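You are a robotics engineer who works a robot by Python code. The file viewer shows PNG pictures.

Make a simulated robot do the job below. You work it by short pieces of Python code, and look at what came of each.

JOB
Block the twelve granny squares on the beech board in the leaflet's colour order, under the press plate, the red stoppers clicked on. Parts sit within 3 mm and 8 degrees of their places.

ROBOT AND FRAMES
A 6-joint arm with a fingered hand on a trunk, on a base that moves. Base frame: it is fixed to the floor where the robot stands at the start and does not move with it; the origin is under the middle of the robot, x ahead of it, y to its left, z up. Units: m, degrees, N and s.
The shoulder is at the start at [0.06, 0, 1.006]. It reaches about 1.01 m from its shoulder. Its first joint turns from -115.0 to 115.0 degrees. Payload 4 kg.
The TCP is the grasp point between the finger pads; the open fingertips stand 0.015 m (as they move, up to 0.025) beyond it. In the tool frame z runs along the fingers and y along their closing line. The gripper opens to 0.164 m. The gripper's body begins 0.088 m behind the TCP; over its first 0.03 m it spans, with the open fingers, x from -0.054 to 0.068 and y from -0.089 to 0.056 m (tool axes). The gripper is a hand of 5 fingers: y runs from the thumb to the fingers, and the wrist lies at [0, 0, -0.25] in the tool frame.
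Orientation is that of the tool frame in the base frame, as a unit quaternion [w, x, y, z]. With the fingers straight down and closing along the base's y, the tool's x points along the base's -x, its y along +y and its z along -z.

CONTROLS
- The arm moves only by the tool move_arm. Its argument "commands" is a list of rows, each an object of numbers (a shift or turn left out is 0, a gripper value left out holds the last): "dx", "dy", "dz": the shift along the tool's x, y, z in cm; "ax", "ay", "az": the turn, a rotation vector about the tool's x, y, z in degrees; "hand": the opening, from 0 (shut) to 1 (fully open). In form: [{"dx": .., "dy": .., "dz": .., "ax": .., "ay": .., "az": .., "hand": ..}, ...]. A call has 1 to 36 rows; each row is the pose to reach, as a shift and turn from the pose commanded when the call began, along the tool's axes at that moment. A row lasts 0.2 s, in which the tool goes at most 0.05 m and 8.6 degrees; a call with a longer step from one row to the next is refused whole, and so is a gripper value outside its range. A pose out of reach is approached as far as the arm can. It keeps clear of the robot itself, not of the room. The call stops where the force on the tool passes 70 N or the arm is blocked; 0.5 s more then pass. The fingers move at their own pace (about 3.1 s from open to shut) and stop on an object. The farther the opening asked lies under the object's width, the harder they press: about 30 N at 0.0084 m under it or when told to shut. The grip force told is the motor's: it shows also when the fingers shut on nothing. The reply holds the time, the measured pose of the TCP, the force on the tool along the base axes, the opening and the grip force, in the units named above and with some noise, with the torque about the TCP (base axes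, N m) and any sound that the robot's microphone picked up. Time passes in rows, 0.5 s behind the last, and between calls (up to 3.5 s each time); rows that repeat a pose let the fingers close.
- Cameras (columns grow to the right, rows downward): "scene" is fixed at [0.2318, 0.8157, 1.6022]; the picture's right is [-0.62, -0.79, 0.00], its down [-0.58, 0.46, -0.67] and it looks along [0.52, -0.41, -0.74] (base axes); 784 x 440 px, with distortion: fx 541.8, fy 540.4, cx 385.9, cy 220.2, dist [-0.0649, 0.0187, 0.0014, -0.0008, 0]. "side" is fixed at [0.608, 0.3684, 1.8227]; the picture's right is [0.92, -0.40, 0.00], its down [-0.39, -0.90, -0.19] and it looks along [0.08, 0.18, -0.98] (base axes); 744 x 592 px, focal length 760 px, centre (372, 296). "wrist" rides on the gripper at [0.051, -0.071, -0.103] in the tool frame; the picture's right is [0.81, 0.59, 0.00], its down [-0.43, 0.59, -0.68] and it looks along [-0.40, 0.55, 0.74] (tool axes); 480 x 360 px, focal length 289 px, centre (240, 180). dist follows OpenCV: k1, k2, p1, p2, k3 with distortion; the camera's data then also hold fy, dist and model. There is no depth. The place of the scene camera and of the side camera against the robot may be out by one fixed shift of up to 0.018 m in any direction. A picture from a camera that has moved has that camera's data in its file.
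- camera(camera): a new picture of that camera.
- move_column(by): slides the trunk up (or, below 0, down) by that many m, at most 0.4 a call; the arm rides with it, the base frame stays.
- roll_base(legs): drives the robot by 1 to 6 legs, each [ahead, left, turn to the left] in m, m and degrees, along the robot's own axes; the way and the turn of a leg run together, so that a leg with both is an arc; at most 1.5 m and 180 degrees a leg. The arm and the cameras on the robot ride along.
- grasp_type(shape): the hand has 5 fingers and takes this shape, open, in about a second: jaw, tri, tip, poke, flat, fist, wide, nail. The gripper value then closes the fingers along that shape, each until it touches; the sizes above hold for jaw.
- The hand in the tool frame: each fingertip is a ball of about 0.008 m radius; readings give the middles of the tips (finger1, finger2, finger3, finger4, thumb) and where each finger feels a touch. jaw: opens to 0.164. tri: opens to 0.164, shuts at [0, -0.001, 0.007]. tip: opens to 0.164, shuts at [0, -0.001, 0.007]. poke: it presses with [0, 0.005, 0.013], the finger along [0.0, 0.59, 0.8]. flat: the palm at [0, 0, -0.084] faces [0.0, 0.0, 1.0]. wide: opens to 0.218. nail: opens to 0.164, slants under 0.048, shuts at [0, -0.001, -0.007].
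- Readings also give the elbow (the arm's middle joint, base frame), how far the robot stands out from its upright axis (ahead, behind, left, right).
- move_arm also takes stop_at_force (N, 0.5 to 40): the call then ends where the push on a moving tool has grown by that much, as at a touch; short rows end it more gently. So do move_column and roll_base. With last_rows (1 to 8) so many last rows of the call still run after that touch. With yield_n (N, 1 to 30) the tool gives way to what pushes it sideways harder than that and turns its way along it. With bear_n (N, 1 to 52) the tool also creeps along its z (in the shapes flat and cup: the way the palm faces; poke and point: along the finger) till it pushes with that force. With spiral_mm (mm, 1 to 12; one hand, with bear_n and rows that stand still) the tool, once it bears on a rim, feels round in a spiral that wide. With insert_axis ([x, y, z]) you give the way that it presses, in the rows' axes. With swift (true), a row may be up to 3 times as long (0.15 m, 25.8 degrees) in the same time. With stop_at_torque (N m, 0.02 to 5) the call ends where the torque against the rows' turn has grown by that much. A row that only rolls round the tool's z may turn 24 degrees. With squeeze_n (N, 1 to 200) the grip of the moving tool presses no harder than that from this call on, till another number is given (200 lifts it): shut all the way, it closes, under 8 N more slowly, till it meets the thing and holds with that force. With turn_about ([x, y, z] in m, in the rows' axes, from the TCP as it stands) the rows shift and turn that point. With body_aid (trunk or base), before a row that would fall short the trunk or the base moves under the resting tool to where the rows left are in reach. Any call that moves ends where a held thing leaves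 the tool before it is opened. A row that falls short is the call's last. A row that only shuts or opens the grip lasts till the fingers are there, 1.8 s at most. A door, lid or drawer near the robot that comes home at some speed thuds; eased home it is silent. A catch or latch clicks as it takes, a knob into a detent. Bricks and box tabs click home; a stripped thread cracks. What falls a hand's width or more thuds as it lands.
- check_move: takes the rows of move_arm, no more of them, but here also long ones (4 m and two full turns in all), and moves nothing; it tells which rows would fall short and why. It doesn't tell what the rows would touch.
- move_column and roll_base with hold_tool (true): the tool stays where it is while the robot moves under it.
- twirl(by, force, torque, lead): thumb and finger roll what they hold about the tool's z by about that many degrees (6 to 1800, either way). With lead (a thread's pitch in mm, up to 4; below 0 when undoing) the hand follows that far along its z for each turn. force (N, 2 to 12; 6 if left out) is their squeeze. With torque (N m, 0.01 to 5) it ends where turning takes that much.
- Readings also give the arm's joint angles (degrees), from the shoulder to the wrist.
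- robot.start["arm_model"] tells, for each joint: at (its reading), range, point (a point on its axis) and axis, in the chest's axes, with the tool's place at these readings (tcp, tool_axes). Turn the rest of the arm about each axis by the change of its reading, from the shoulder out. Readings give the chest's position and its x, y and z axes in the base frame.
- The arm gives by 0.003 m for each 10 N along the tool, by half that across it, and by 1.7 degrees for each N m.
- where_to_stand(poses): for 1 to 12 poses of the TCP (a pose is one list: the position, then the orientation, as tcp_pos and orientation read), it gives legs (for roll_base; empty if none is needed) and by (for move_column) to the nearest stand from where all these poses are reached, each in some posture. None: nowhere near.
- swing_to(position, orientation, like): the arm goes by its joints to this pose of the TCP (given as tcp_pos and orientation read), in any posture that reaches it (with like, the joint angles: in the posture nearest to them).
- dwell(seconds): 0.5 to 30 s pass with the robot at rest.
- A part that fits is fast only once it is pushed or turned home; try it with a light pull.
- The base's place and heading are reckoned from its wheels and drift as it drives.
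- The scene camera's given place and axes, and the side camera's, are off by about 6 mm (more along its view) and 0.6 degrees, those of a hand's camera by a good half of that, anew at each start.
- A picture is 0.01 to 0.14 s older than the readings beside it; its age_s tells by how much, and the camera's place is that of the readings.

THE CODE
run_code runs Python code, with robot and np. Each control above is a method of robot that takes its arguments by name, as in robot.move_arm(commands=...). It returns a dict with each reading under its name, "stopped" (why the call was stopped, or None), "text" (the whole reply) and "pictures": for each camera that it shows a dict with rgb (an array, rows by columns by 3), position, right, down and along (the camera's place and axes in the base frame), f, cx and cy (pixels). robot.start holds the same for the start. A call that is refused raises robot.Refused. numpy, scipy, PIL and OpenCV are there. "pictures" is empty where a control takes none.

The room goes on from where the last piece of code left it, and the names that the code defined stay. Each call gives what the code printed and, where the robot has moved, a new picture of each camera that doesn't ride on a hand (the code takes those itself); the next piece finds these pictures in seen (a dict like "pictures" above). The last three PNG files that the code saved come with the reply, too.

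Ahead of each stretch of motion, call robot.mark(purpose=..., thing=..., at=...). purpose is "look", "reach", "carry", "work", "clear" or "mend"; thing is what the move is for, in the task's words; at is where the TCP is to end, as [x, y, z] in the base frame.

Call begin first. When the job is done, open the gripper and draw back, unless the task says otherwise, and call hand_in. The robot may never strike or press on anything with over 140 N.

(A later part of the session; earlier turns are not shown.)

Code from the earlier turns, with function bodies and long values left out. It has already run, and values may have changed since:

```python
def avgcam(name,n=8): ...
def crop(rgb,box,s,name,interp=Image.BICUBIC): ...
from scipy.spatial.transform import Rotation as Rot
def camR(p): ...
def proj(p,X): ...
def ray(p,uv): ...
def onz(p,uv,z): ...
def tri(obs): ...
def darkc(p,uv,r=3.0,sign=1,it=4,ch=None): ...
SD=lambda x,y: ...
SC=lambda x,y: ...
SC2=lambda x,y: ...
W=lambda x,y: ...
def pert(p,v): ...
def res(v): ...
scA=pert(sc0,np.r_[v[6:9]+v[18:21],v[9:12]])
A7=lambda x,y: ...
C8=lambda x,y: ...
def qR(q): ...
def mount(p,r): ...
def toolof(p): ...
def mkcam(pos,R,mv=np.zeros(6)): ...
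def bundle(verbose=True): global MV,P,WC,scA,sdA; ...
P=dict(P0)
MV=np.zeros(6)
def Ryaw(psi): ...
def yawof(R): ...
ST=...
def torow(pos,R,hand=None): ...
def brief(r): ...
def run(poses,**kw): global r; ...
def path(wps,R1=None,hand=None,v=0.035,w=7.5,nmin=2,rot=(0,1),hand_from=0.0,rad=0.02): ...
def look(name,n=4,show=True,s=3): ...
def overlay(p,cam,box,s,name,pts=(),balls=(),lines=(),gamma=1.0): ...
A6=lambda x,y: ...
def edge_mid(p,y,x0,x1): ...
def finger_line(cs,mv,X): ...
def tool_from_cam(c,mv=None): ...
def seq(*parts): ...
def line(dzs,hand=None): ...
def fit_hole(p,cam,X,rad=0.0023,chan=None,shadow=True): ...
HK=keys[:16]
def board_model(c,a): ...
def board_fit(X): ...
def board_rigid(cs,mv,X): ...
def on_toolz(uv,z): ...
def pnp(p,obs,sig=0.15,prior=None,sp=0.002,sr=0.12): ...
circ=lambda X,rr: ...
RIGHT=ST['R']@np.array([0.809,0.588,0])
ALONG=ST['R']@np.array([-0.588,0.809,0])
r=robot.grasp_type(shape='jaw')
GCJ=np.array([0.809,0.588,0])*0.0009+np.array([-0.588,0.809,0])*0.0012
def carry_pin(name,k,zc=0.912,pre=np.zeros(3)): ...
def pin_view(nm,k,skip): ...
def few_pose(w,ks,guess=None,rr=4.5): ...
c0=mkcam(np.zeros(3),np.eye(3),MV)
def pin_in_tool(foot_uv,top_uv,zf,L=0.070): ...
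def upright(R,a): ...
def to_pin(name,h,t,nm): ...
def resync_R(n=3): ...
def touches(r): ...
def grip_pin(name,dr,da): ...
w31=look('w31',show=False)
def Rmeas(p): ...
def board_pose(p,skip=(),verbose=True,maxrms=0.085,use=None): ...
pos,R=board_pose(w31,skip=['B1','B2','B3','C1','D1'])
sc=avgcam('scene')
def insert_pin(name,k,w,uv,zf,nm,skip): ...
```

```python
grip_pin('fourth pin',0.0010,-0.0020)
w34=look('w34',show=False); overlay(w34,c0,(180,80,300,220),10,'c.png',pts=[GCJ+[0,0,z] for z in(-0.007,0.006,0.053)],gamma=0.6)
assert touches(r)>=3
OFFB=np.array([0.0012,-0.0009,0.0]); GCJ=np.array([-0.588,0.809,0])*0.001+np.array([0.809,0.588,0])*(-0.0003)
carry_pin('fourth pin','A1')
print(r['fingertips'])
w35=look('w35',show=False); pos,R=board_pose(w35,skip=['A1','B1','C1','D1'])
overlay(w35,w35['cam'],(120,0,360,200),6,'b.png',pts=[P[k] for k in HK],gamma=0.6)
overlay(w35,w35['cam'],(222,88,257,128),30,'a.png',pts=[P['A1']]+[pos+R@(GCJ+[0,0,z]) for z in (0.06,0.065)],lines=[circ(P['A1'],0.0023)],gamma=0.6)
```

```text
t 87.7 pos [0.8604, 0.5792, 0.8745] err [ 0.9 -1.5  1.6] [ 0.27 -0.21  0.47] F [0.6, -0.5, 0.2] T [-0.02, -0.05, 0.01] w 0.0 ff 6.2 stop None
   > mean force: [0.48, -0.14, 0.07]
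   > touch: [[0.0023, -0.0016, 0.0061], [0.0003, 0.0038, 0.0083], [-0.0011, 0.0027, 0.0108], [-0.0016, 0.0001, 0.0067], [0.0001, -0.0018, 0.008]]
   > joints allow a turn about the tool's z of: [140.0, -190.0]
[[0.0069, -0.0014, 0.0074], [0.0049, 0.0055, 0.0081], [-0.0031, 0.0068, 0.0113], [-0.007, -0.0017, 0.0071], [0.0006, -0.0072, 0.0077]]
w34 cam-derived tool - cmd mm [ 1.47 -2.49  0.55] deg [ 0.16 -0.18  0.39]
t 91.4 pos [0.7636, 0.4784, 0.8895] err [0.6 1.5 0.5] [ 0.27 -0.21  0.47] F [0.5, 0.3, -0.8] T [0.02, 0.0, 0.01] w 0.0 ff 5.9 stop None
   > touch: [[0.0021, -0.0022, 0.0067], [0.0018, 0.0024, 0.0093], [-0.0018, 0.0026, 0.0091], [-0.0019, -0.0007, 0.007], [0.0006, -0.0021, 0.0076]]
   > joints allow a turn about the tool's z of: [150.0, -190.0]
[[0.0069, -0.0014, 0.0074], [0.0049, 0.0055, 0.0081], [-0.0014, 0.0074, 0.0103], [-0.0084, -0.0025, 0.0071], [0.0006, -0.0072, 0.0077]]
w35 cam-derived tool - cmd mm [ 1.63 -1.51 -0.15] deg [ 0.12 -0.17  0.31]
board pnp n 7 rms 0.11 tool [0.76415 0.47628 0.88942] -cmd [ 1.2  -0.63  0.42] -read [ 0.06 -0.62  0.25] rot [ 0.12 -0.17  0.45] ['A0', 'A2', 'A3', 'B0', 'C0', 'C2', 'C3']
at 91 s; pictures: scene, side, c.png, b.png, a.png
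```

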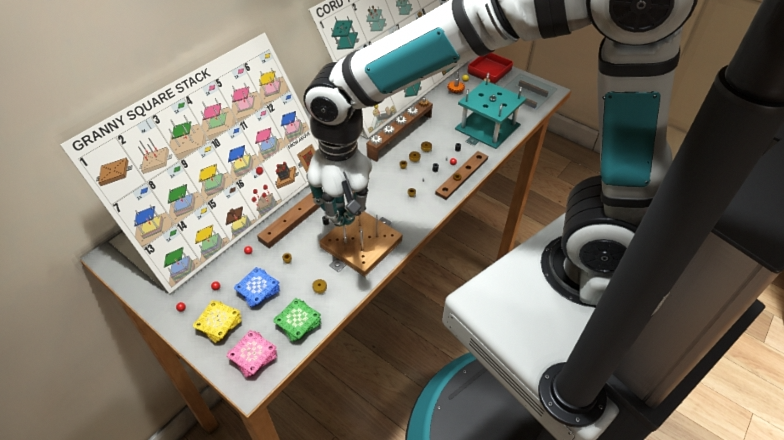

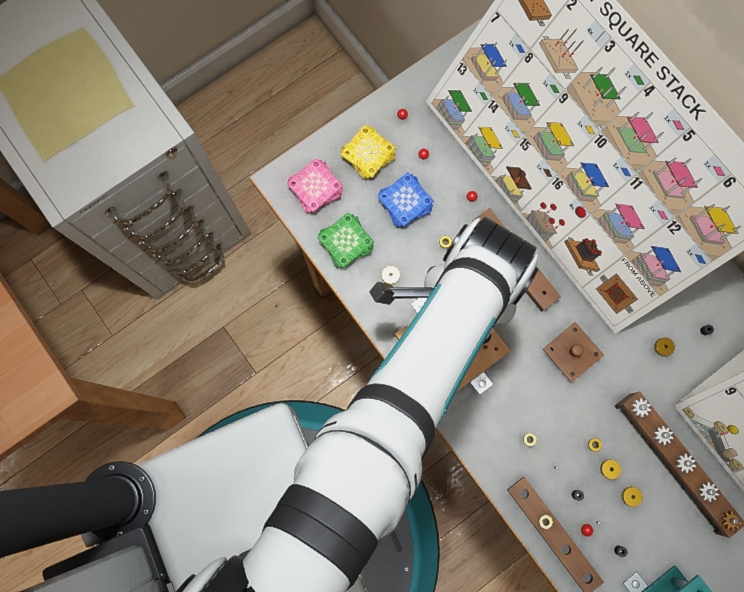

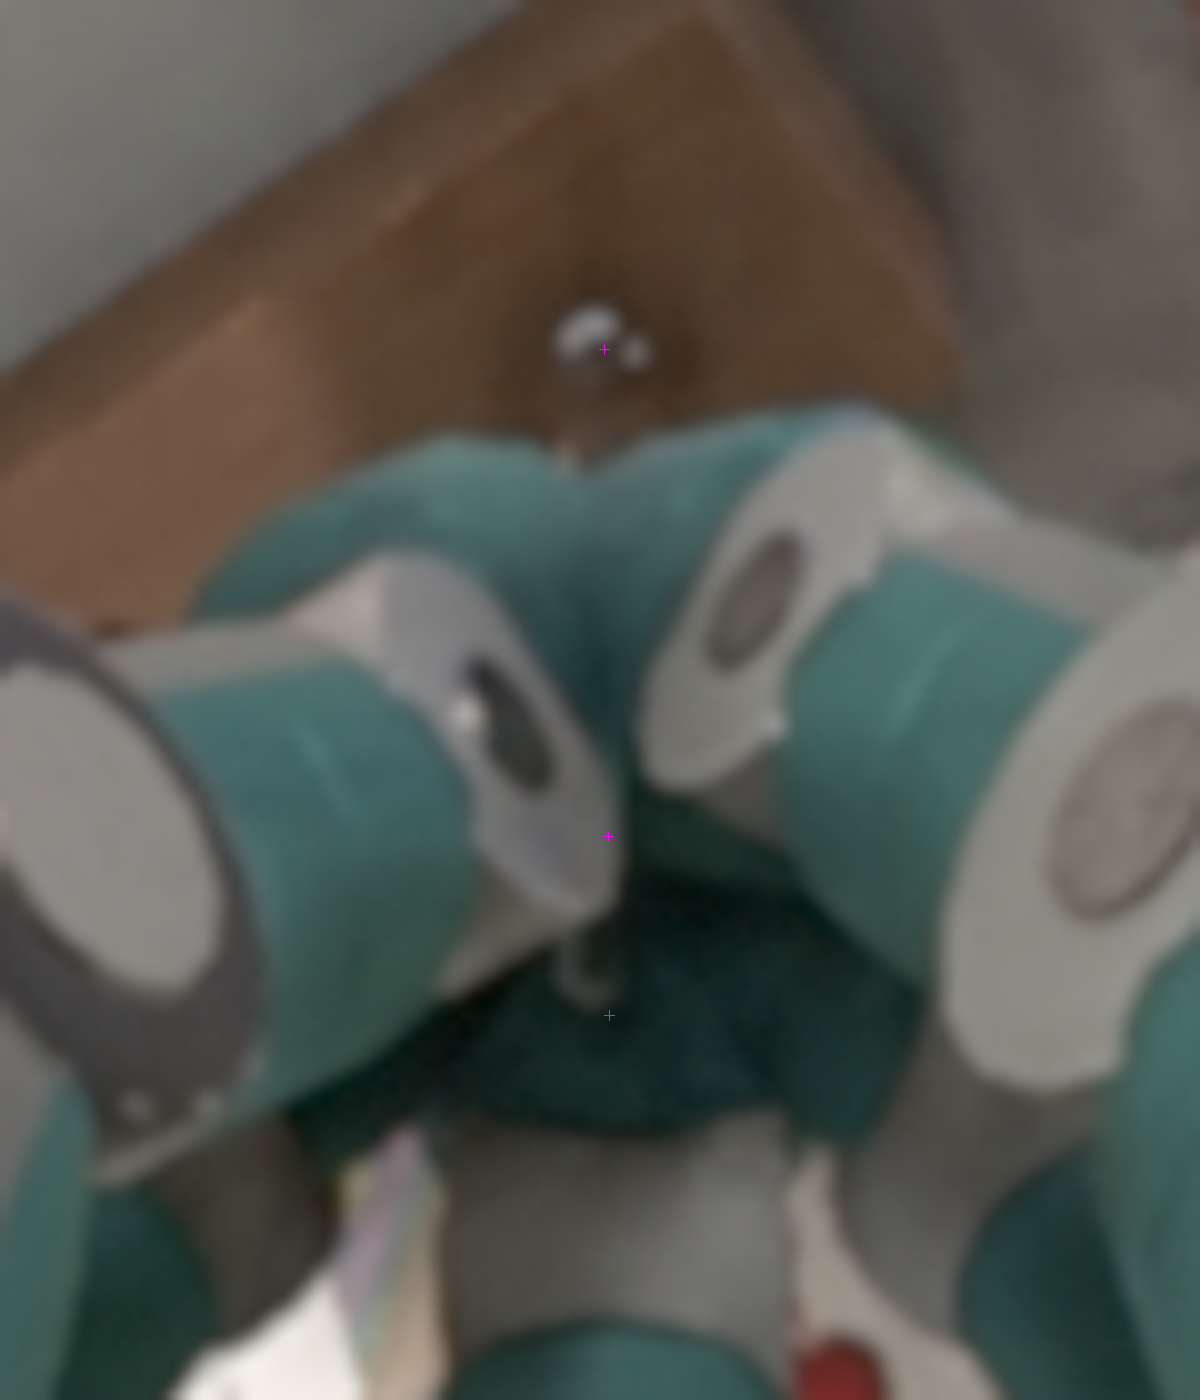

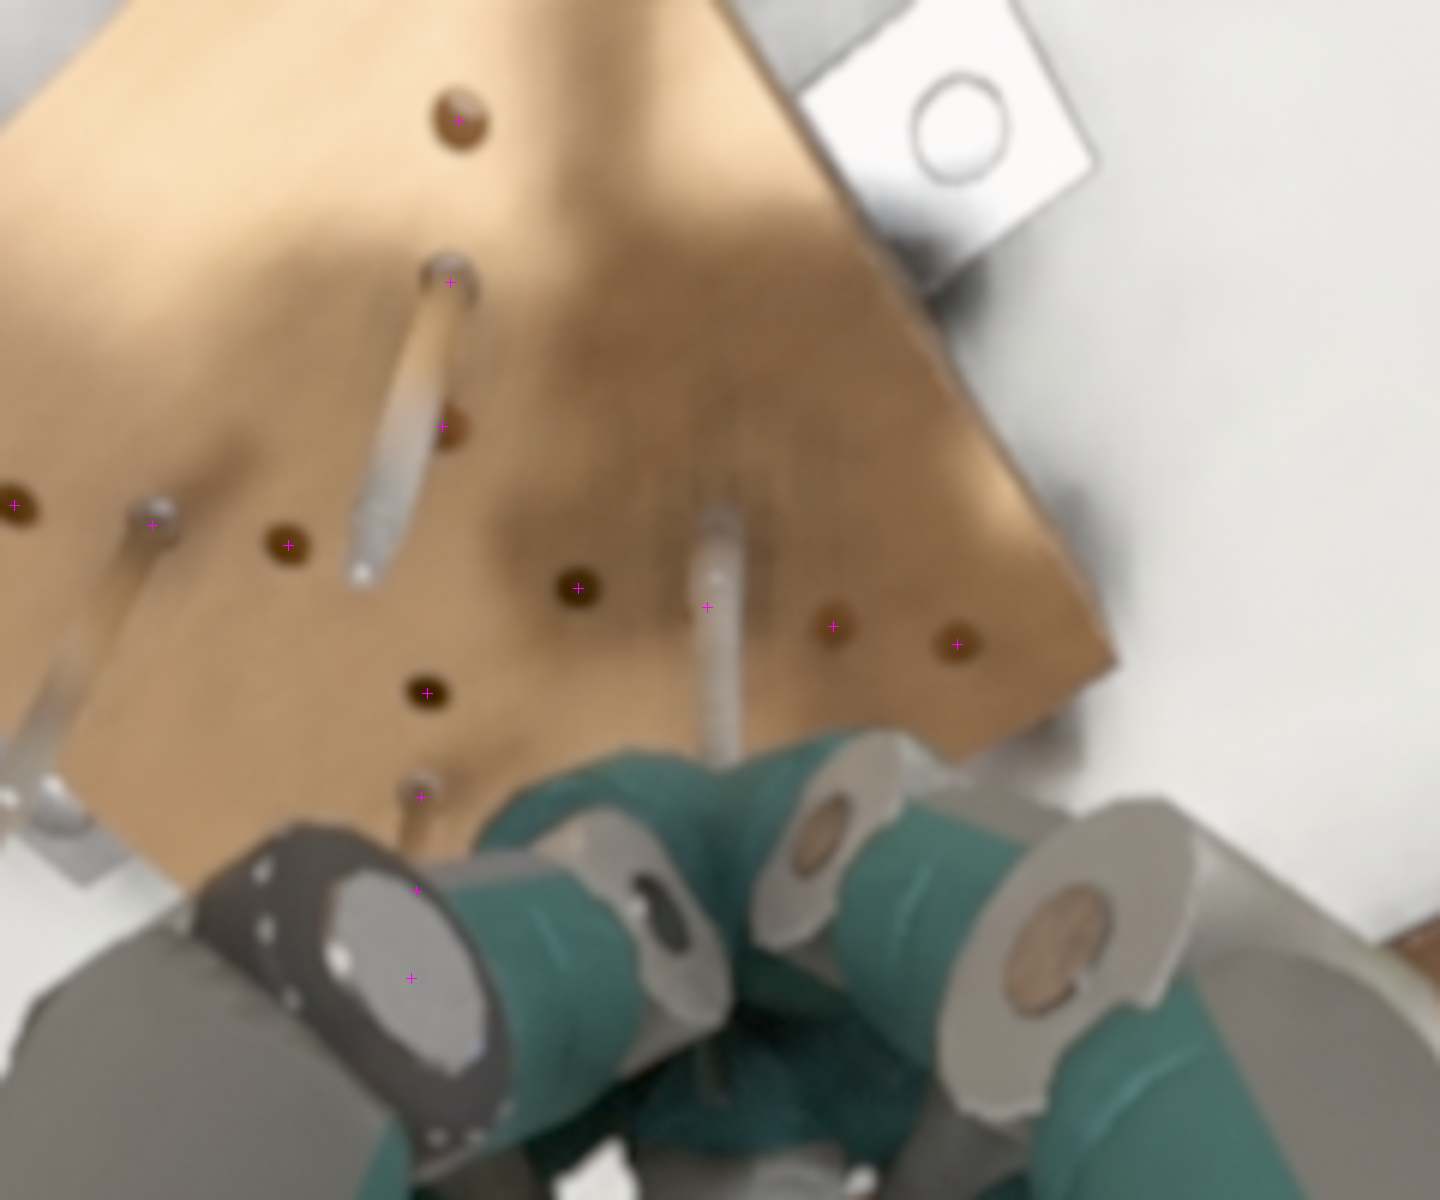

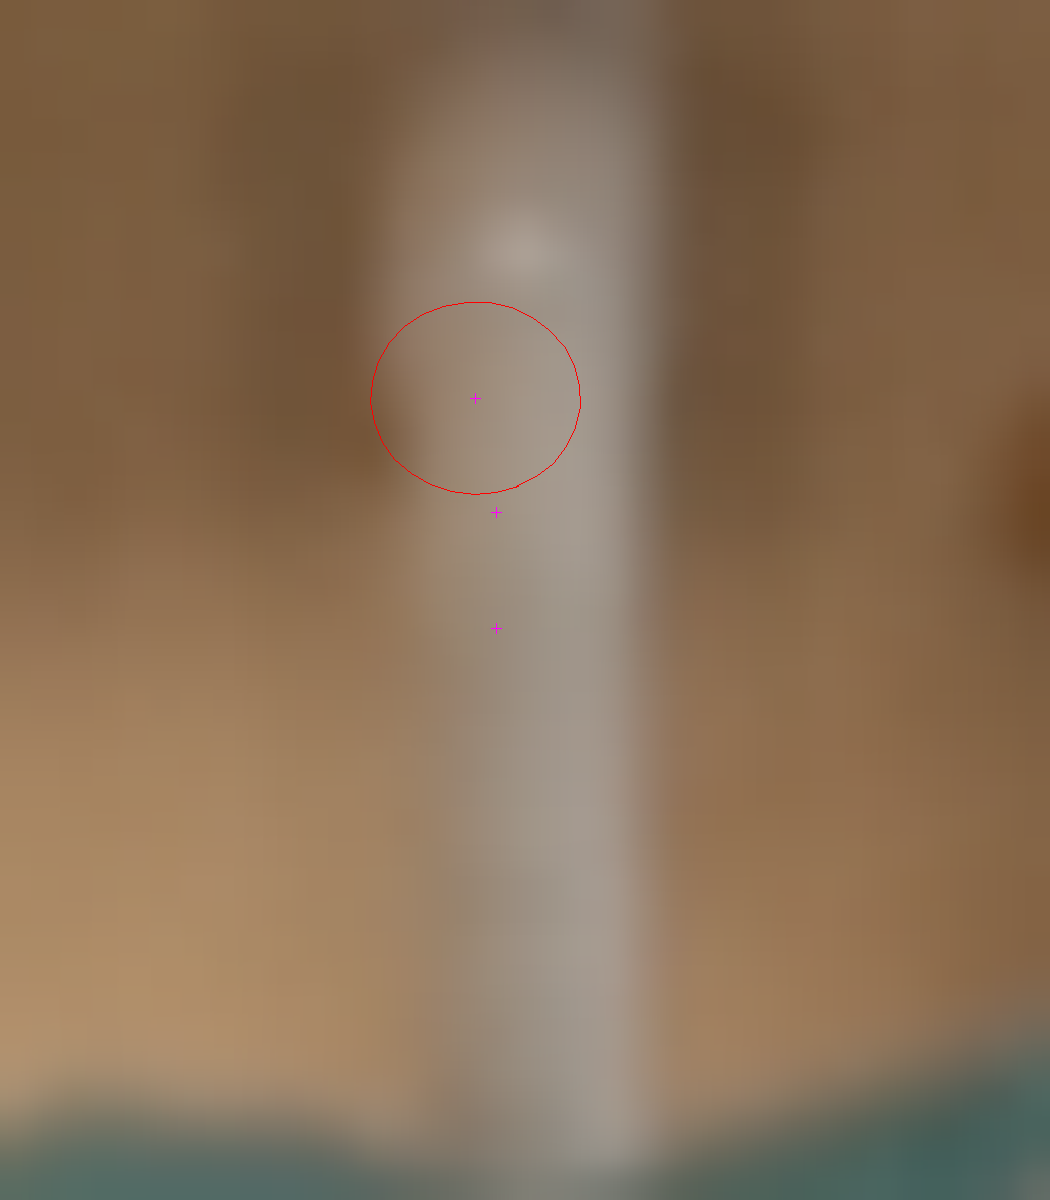

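```python
def on_toolx(uv,x):
    d=ray(c0,uv); return c0['position']+d*(x-c0['position'][0])/d[0]
print('PIP',on_toolx((188.3,161.7),0.010)*1e3,on_toolx((188.3,161.7),0.008)*1e3,'DIP',on_toolx((230.3,152.5),0.007)*1e3)
overlay(w35,w35['cam'],(222,75,257,115),28,'a.png',pts=[P['A1']],gamma=0.6)
overlay(w35,w35['cam'],(222,160,257,200),28,'c.png',gamma=0.35)
for zf in(0.063,0.065,0.067): pin_in_tool((239.8,87.3),(239.5,181.0),zf,0.0725)
sc=avgcam('scene'); overlay(sc,scA,(330,212,362,250),28,'b.png',pts=[P['A1']]+[pos+R@on_toolz(np.array([239.8,87.3]),z) for z in(0.060,0.063,0.066,0.069)],gamma=0.6)
```

```text
PIP [ 10.         -38.67912987 -39.58801197] [  8.         -37.09024559 -36.5659817 ] DIP [  7.         -15.7783613   -8.62346884]
foot [ 7.4 -9.4 63. ] top [ 0.6 -0.4 -8.6] at grip [ 2.1 -2.4  7. ] tilt 9.0
foot [ 6.9 -8.7 65. ] top [-0.6  1.2 -6.4] at grip [ 0.8 -0.6  7. ] tilt 9.9
foot [ 6.3 -7.9 67. ] top [-1.8  2.9 -4.2] at grip [-0.5  1.2  7. ] tilt 10.8
at 91 s; pictures: a.png, c.png, b.png
```

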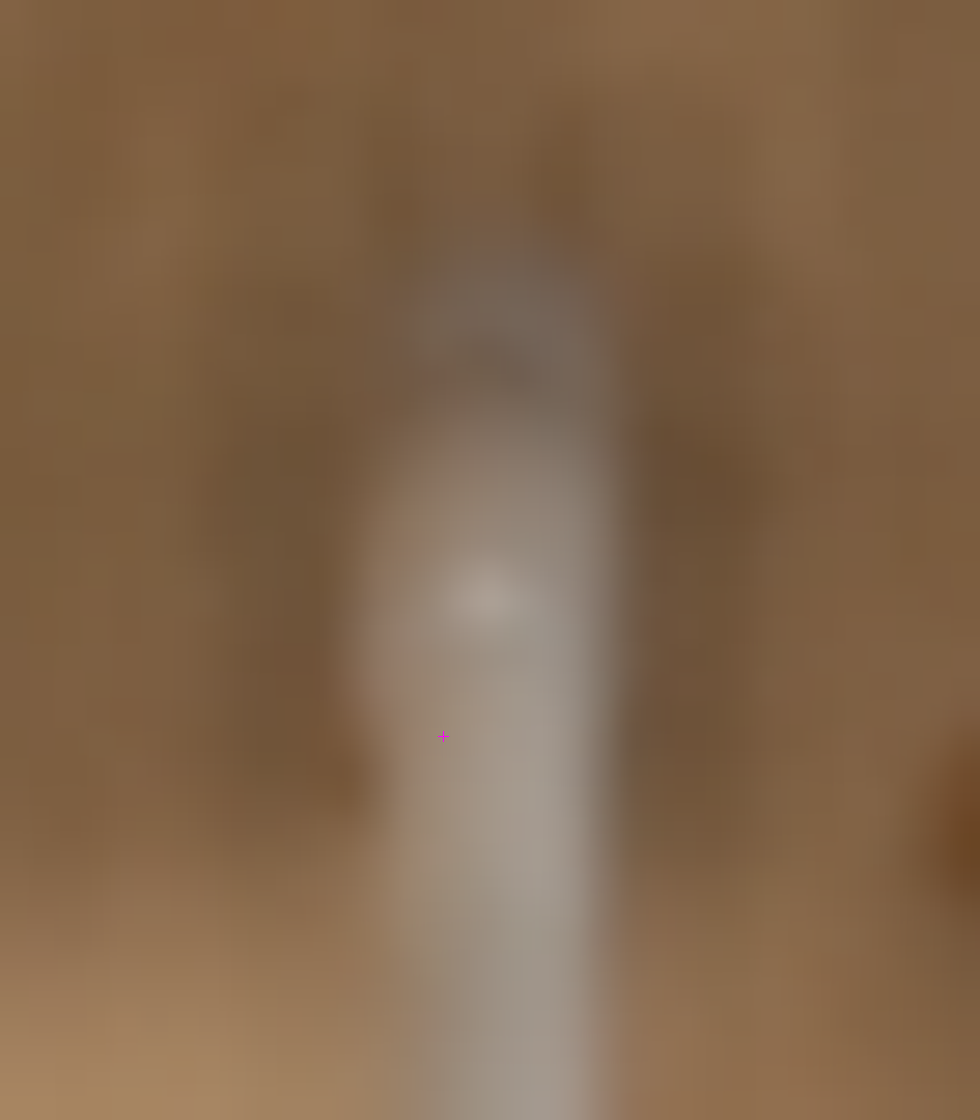

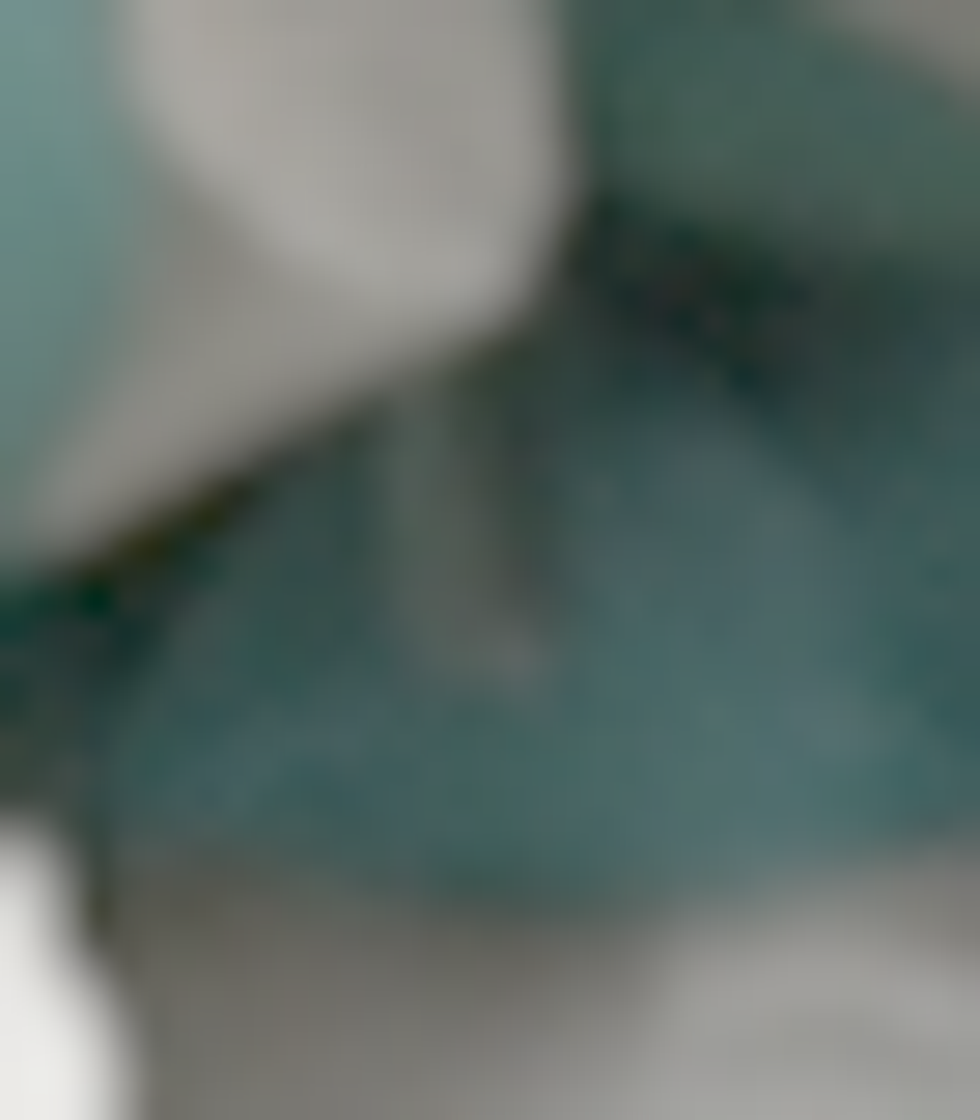

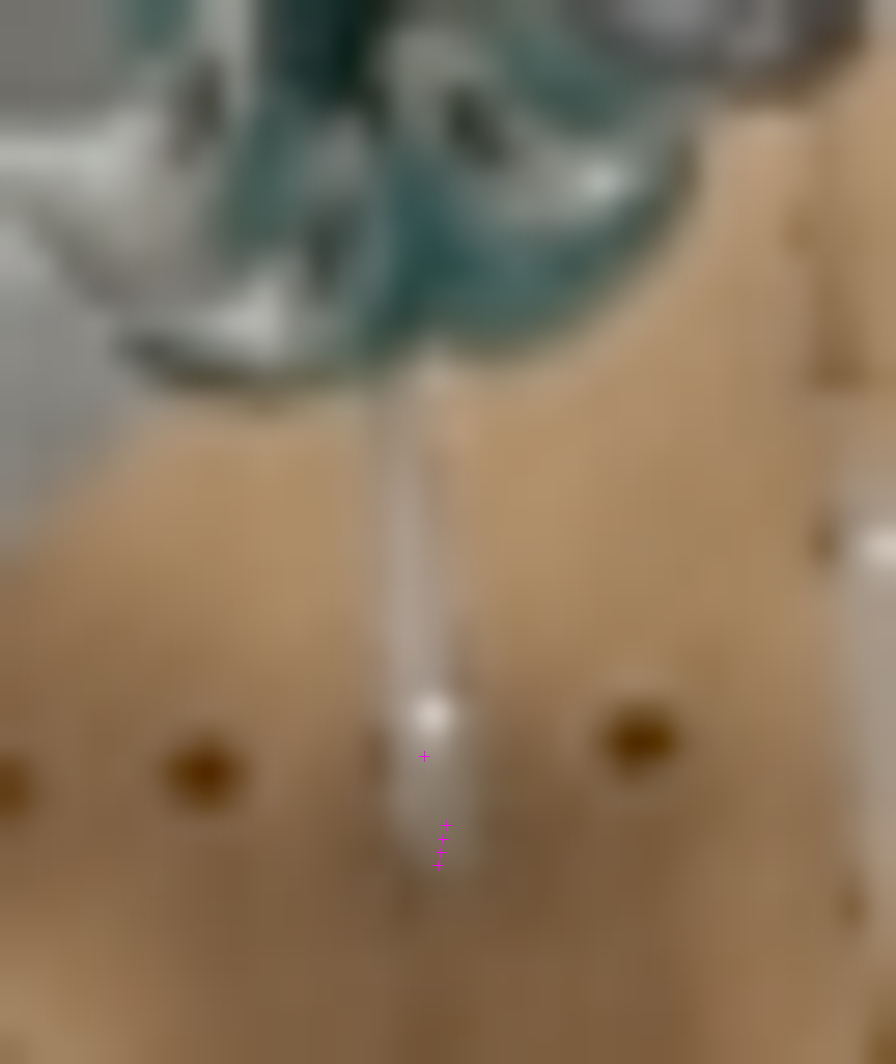

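```python
f,a=pin_in_tool((239.9,86.6),(239.2,181.3),0.066,0.0728)
pos,Rm=w35['fit']; R0=ST['R'].copy(); OFFB=pos-ST['pos']+(Rm-R0)@f
R1=upright(R0,a); f0=ST['pos']+R0@f; f1=P['A1']+[0,0,0.0035]-OFFB
rv=Rot.from_matrix(R1@R0.T).as_rotvec(); poses=[]
for t in (0.12,0.4,0.7,0.92,1,1):
    Rt=Rot.from_rotvec(rv*t).as_matrix()@R0; ft=f0+(f1-f0)*t; poses.append((ft-Rt@f,Rt,None))
robot.mark(purpose='carry',thing='fourth pin',at=poses[-1][0].tolist())
run(poses)
w36=look('w36',show=False); pos,R=board_pose(w36,skip=['A1','B1','C1','D1'])
print('foot-hole',(pos+R@f-P['A1'])*1e3)
overlay(w36,w36['cam'],(222,70,257,110),28,'a.png',pts=[P['A1'],pos+R@f],lines=[circ(P['A1'],0.0023)],gamma=0.6)
overlay(w36,w36['cam'],(140,30,300,200),7,'b.png',pts=[P[k] for k in HK],gamma=0.6)
```

```text
foot [ 6.9 -8.6 66. ] top [-1.3  2.  -5.6] at grip [0.1 0.1 7. ] tilt 10.6
t 93.0 pos [0.7619, 0.4755, 0.8894] err [-0.5 -0.8  0. ] [ 0.04 -0.03  0.21] F [0.2, 0.3, 0.3] T [-0.01, 0.0, 0.02] w 0.0 ff 5.2 stop None
   > touch: [[0.0035, -0.0004, 0.0073], [0.0029, 0.0018, 0.0084], [-0.0007, 0.0023, 0.0103], [-0.0025, -0.0013, 0.0072], [-0.0002, -0.002, 0.0087]]
   > joints allow a turn about the tool's z of: [130.0, -200.0]
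w36 cam-derived tool - cmd mm [ 0.67 -0.53  1.11] deg [-0.05 -0.08  0.11]
board pnp n 6 rms 0.11 tool [0.76284 0.47521 0.88967] -cmd [ 0.49 -1.1   0.31] -read [ 0.38 -0.43 -0.27] rot [-0.09  0.01  0.23] ['A0', 'A2', 'B0', 'C0', 'C2', 'C3']
foot-hole [-0.86760558 -0.63618097  3.40483276]
at 93 s; pictures: scene, side, a.png, b.png
```

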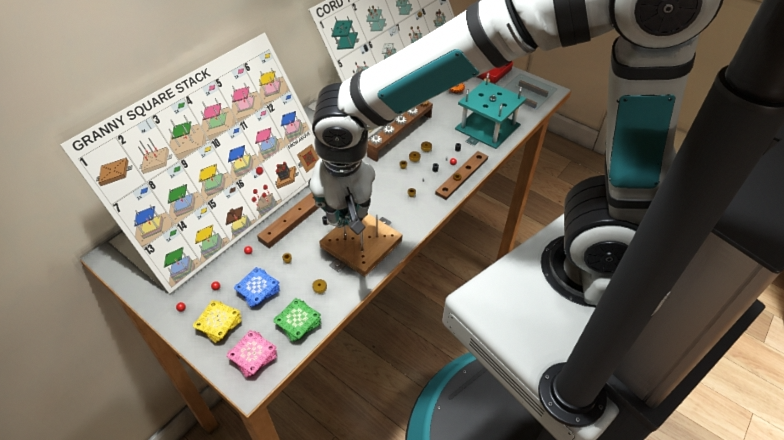

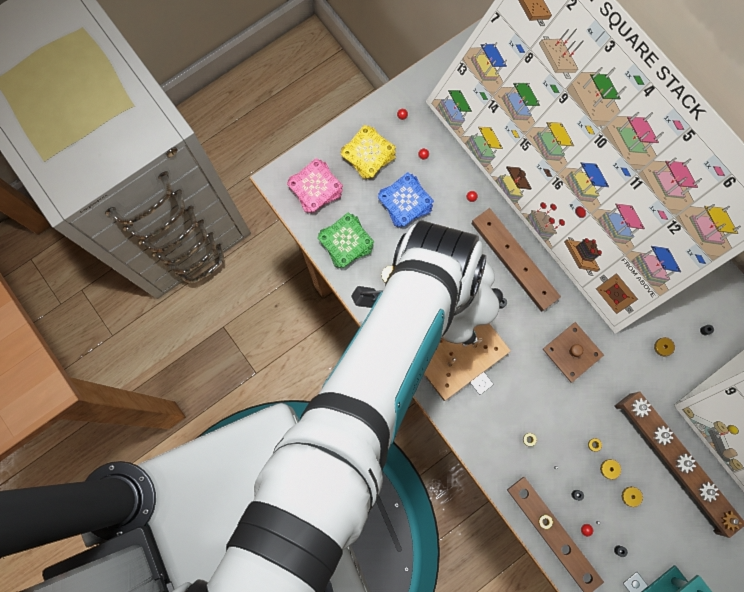

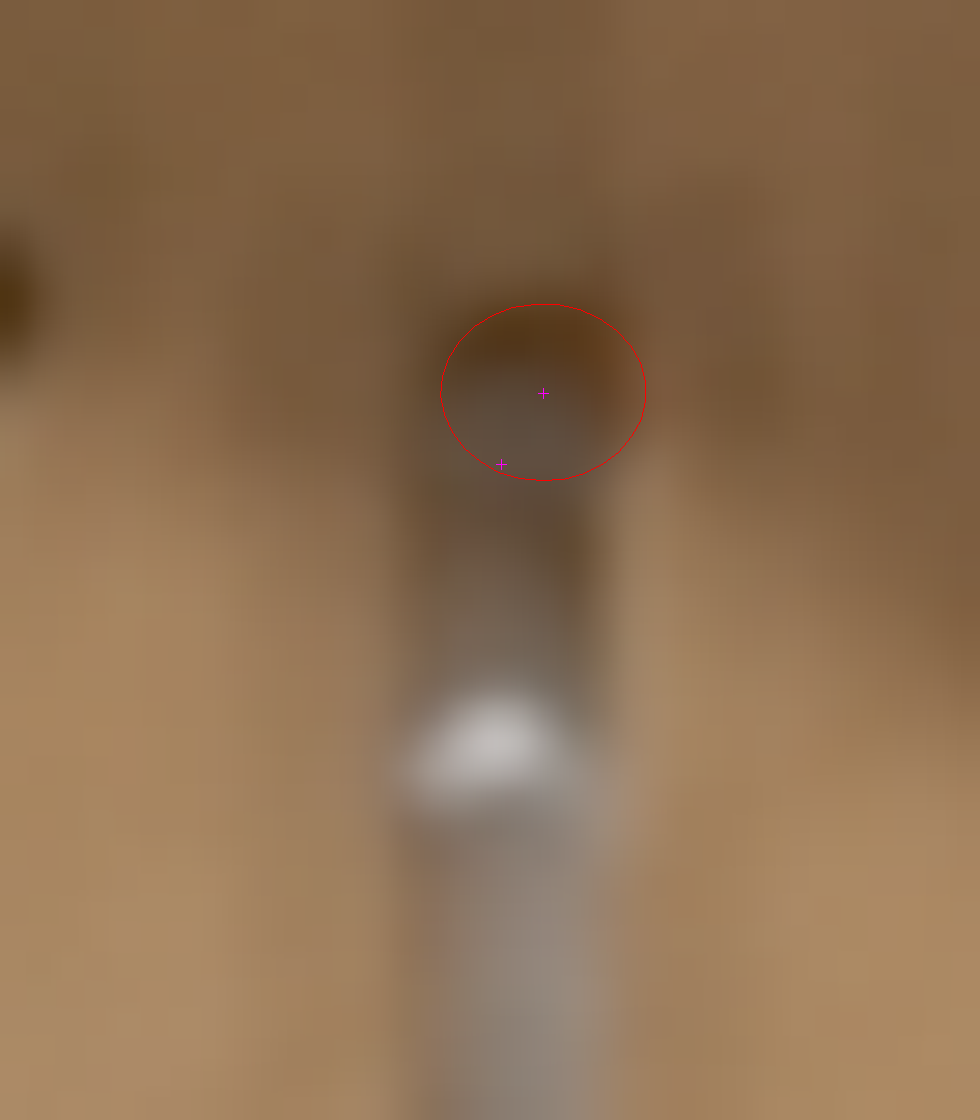

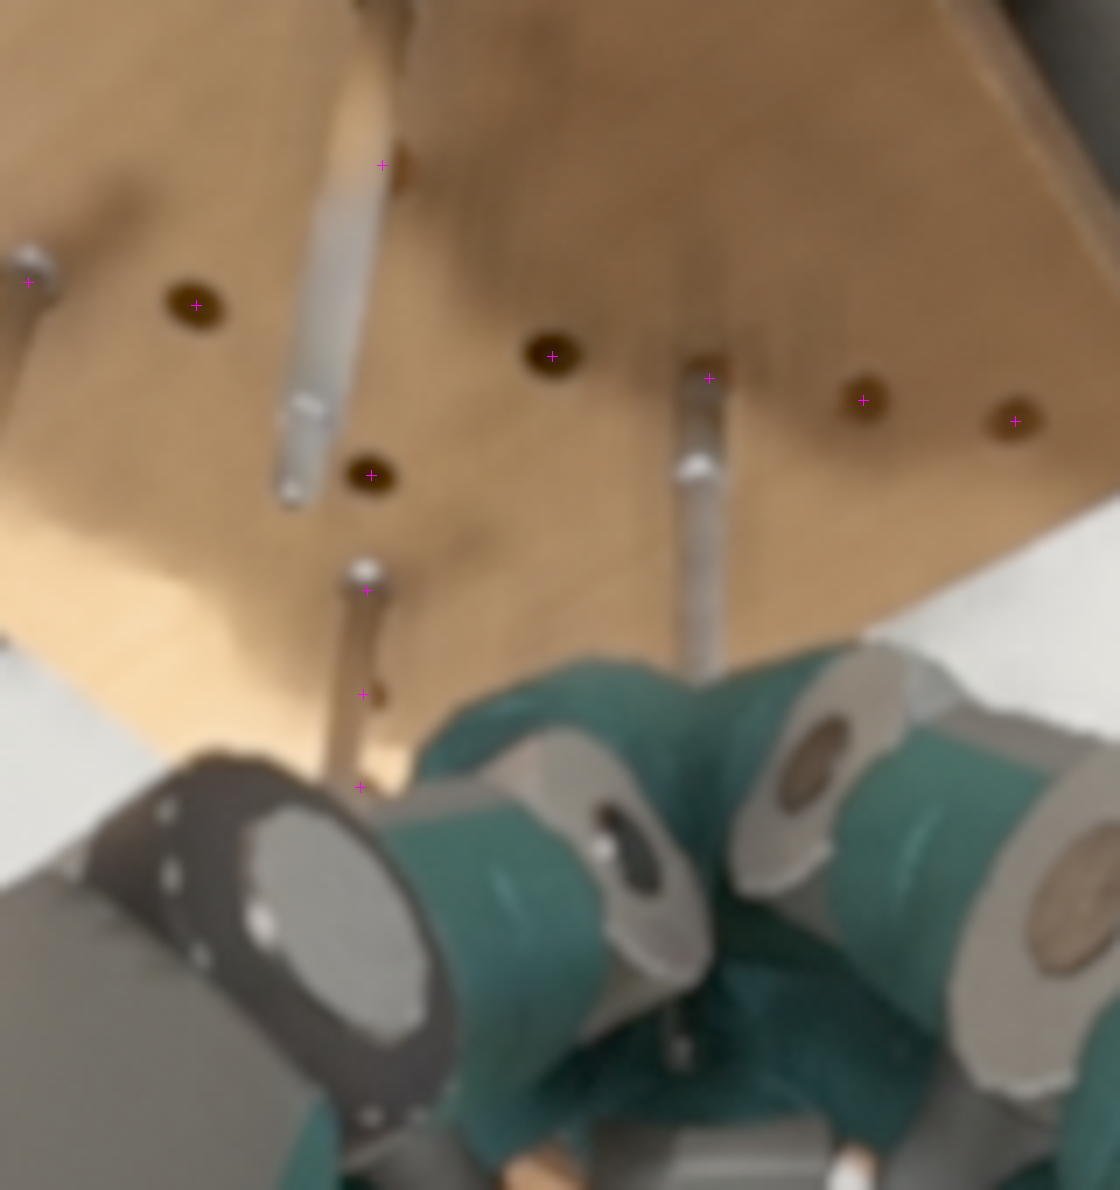

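```python
w37=insert_pin('fourth pin','A1',w36,(240.1,86.0),0.066,'w37',['A1','B1','C1','D1'])
```

```text
foot->hole [ 1.17  0.37 -3.33]
t 94.8 pos [0.7632, 0.4771, 0.8839] err [-0.3  0.4 13.6] [ 0.04 -0.03  0.21] F [0.0, 1.0, 0.7] T [0.03, -0.02, -0.04] w 0.0 ff 6.8 stop stopped in row 7: the force on the tool changed by as much as was asked; the commanded pose now lies on the row's line, as far along as the tool got
   > touch: [[0.0014, -0.002, 0.0068], [0.0011, 0.0038, 0.0079], [-0.0003, 0.0027, 0.0099], [-0.0032, 0.0003, 0.0068], [0.0002, -0.0011, 0.0083]]
   > joints allow a turn about the tool's z of: [130.0, -200.0]
   > stopped in row 7: the force on the tool changed by as much as was asked; the commanded pose now lies on the row's line, as far along as the tool got
w37 cam-derived tool - cmd mm [ 0.6  -0.67  2.01] deg [ 0.01 -0.01  0.21]
board pnp n 7 rms 0.09 tool [0.76409 0.47636 0.88593] -cmd [ 0.89 -0.74  2.03] -read [ 0.59 -0.41  1.02] rot [-0.06  0.02  0.23] ['A0', 'A2', 'A3', 'B0', 'C0', 'C2', 'C3']
foot-hole [ 0.06  0.82 -0.41]
at 95 s; pictures: scene, side, a.png
```

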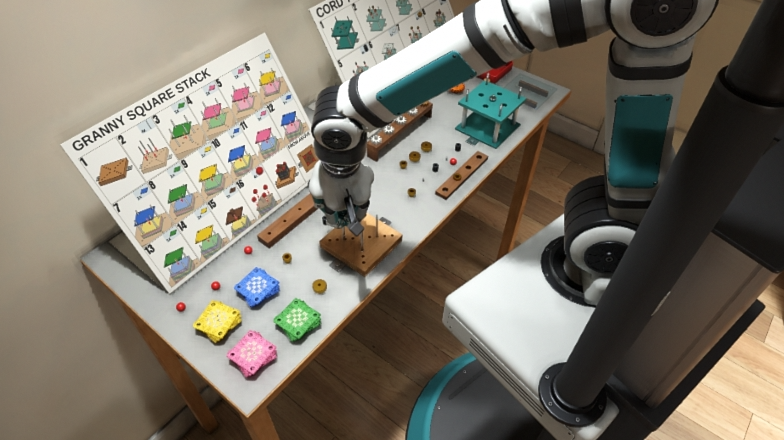

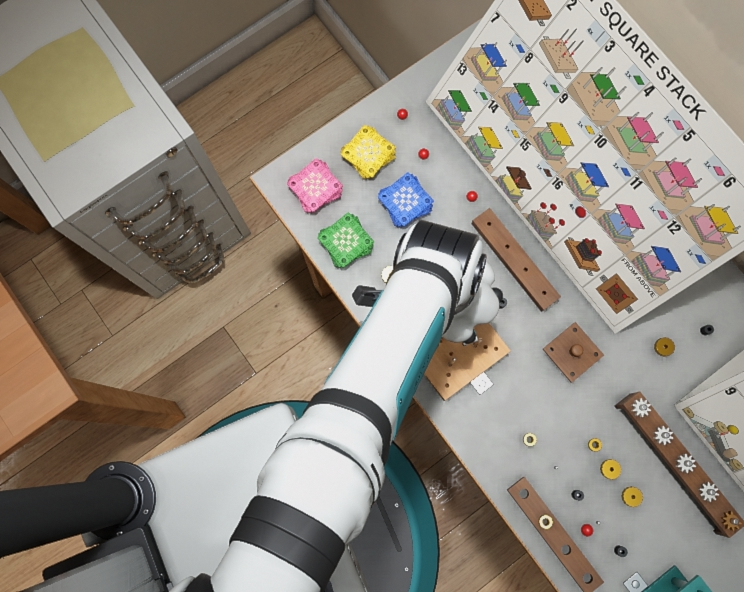

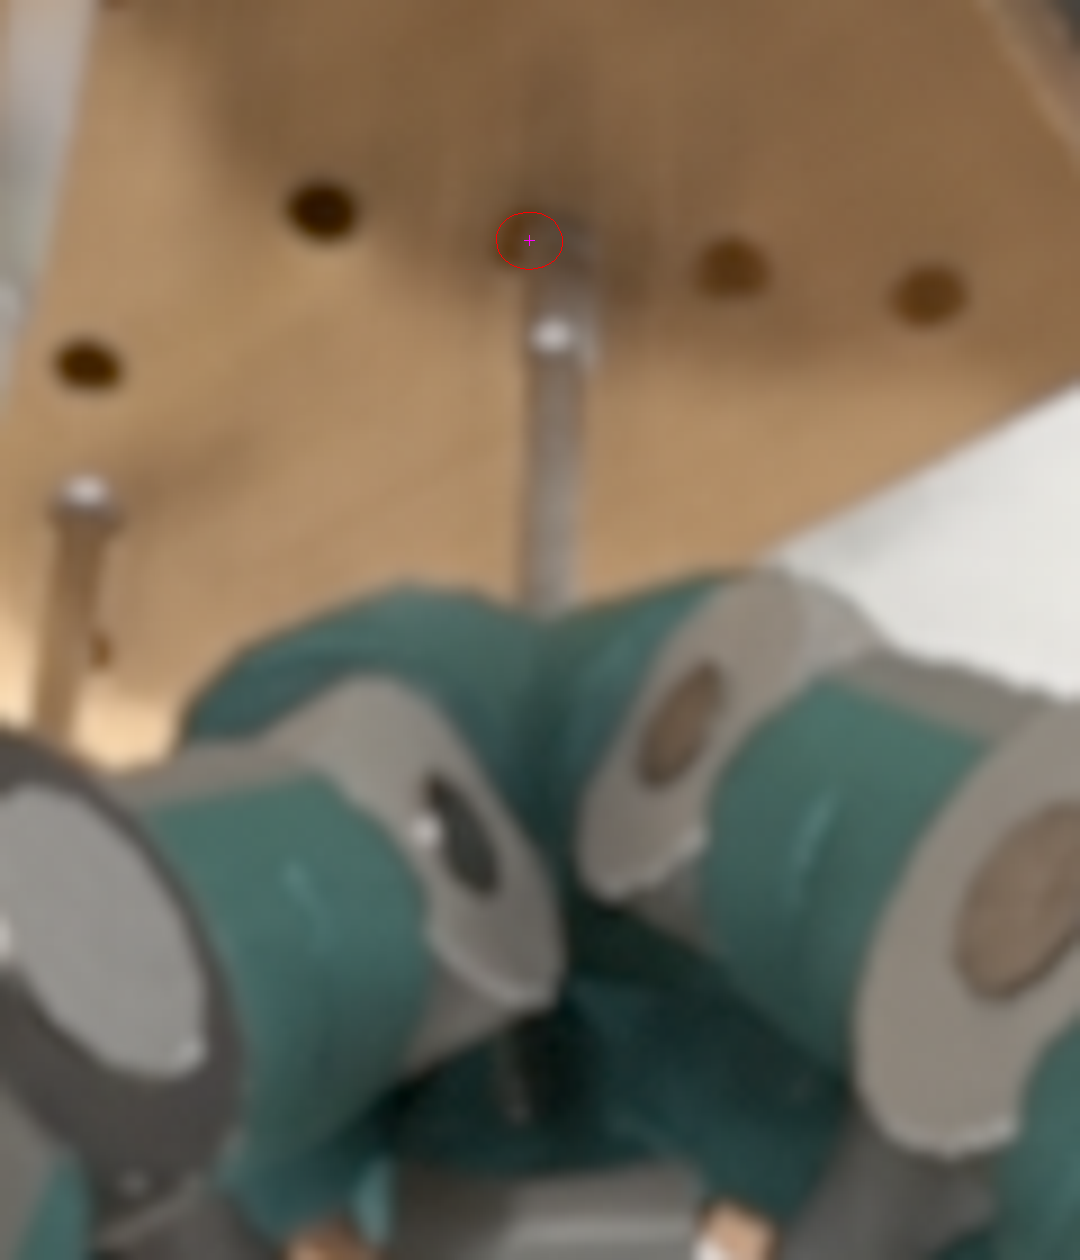

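```python
p0=ST['pos'].copy(); tg=p0-RIGHT*0.0020
robot.mark(purpose='mend',thing='fourth pin',at=(tg-[0,0,0.013]).tolist())
poses=[(p0+[0,0,0.0018],ST['R'],None),(tg+[0,0,0.002],ST['R'],None)]+[(tg+[0,0,z],ST['R'],None) for z in(0.0014,0.0002,-0.001,-0.0022,-0.0035,-0.005,-0.007,-0.009,-0.011,-0.0125,-0.0138,-0.015)]
run(poses,stop_at_force=3)
w38=look('w38',show=False); pos,R=board_pose(w38,skip=['A1','B1','C1','D1']); print('foot-hole',np.round((pos+R@f-P['A1'])*1e3,2))
if r['stopped']: ST['pos']=np.r_[ST['aim'][0][:2],pos[2]-0.0005]
overlay(w38,w38['cam'],(180,60,300,200),9,'a.png',pts=[P['A1']],lines=[circ(P['A1'],0.0023)],gamma=0.6)
```

```text
t 96.8 pos [0.7636, 0.4737, 0.8861] err [ 0.9 -1.1 15.7] [ 0.04 -0.03  0.21] F [-0.3, 0.6, 1.0] T [-0.02, -0.04, 0.02] w 0.0 ff 6.9 stop stopped in row 7: the force on the tool changed by as much as was asked; the commanded pose now lies on the row's line, as far along as the tool got
   > touch: [[0.0021, -0.0025, 0.0066], [0.0002, 0.0047, 0.008], [-0.0009, 0.0034, 0.0087], [-0.0022, 0.0005, 0.0078], [0.0012, -0.0024, 0.0079]]
   > joints allow a turn about the tool's z of: [130.0, -200.0]
   > stopped in row 7: the force on the tool changed by as much as was asked; the commanded pose now lies on the row's line, as far along as the tool got
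w38 cam-derived tool - cmd mm [ 0.48 -0.71  0.28] deg [ 0.16 -0.12  0.23]
board pnp n 6 rms 0.07 tool [0.76394 0.47302 0.88607] -cmd [ 0.34 -0.68 -0.03] -read [ 0.1  -0.33 -0.17] rot [ 0.04 -0.03  0.28] ['A2', 'A3', 'B0', 'C0', 'C2', 'C3']
foot-hole [ 0.27 -2.66 -0.19]
at 97 s; pictures: scene, side, a.png
```

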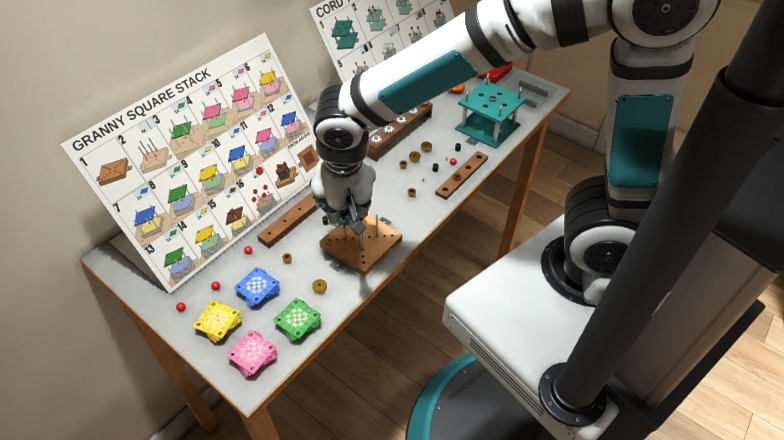

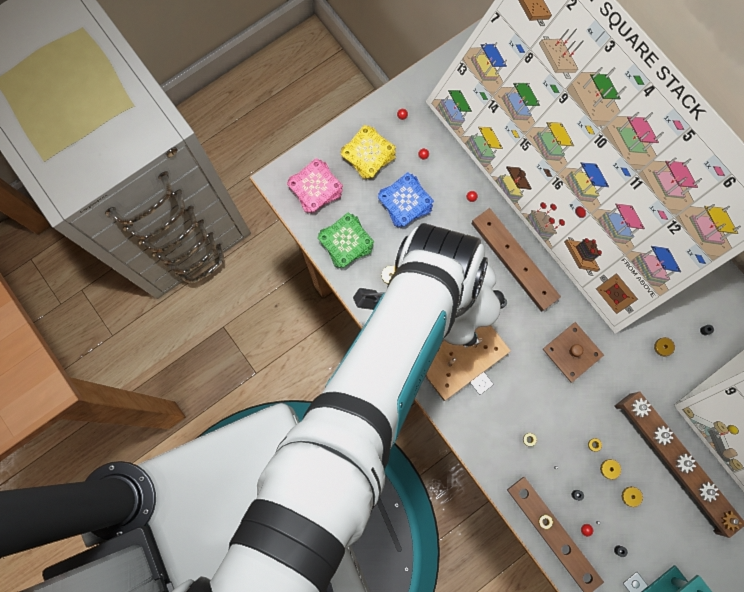

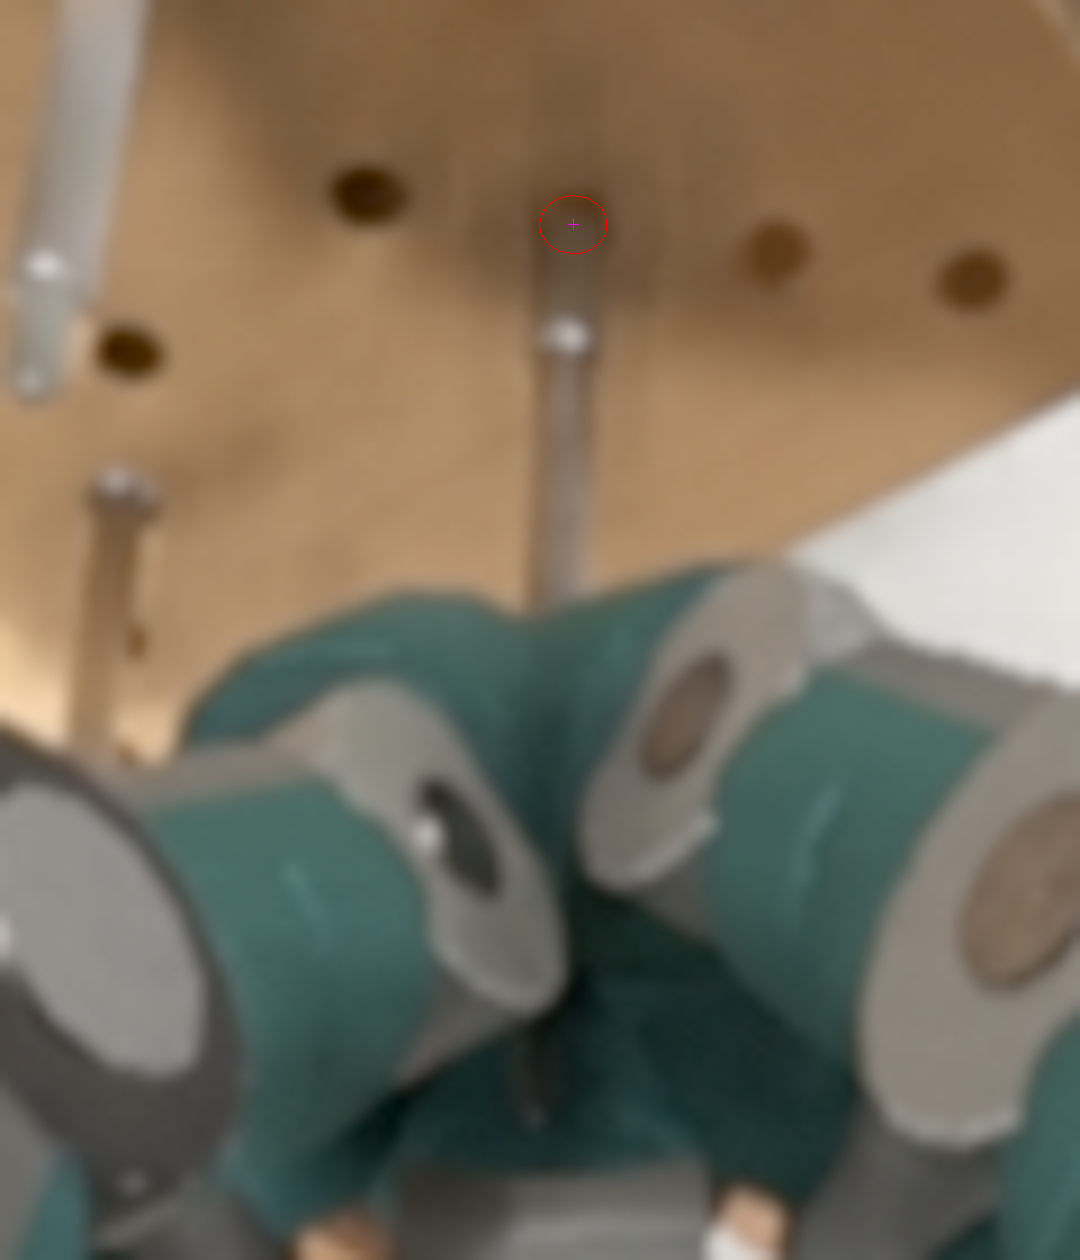

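```python
p0=ST['pos'].copy(); dl=-ALONG*0.0014+RIGHT*0.0002
robot.mark(purpose='mend',thing='fourth pin',at=(p0+dl-[0,0,0.013]).tolist())
poses=[(p0+dl*s+[0,0,z],ST['R'],None) for s,z in((0.5,0.0005),(1,0.0003),(1,-0.0004),(1,-0.0012),(1,-0.0022),(1,-0.0035),(1,-0.005),(1,-0.007),(1,-0.009),(1,-0.011),(1,-0.0125),(1,-0.0138),(1,-0.015))]
run(poses,stop_at_force=3.5)
w39=look('w39',show=False); pos,R=board_pose(w39,skip=['A1','B1','C1','D1']); print('foot-hole',np.round((pos+R@f-P['A1'])*1e3,2))
if r['stopped']: ST['pos']=np.r_[ST['aim'][0][:2],pos[2]-0.0005]
overlay(w39,w39['cam'],(180,60,300,200),9,'a.png',pts=[P['A1']],lines=[circ(P['A1'],0.0023)],gamma=0.6)
```

```text
t 99.6 pos [0.7621, 0.4755, 0.8711] err [ 0.6 -0.1  0.5] [ 0.04 -0.03  0.21] F [0.5, 0.5, 0.7] T [-0.01, -0.02, -0.04] w 0.0 ff 5.8 stop None
   > touch: [-, -, [0.0, 0.003, 0.0095], [-0.0029, -0.0018, 0.0078], [0.001, -0.0033, 0.0081]]
   > joints allow a turn about the tool's z of: [130.0, -200.0]
w39 cam-derived tool - cmd mm [-0.2  -1.51  0.68] deg [0.02 0.02 0.17]
board pnp n 7 rms 0.07 tool [0.76252 0.47435 0.87216] -cmd [ 1.   -1.23  1.59] -read [ 0.81 -0.44  0.99] rot [-0.03  0.01  0.21] ['A0', 'A2', 'A3', 'B0', 'C0', 'C2', 'C3']
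foot-hole [ -1.18  -1.42 -14.1 ]
at 100 s; pictures: scene, side, a.png
```

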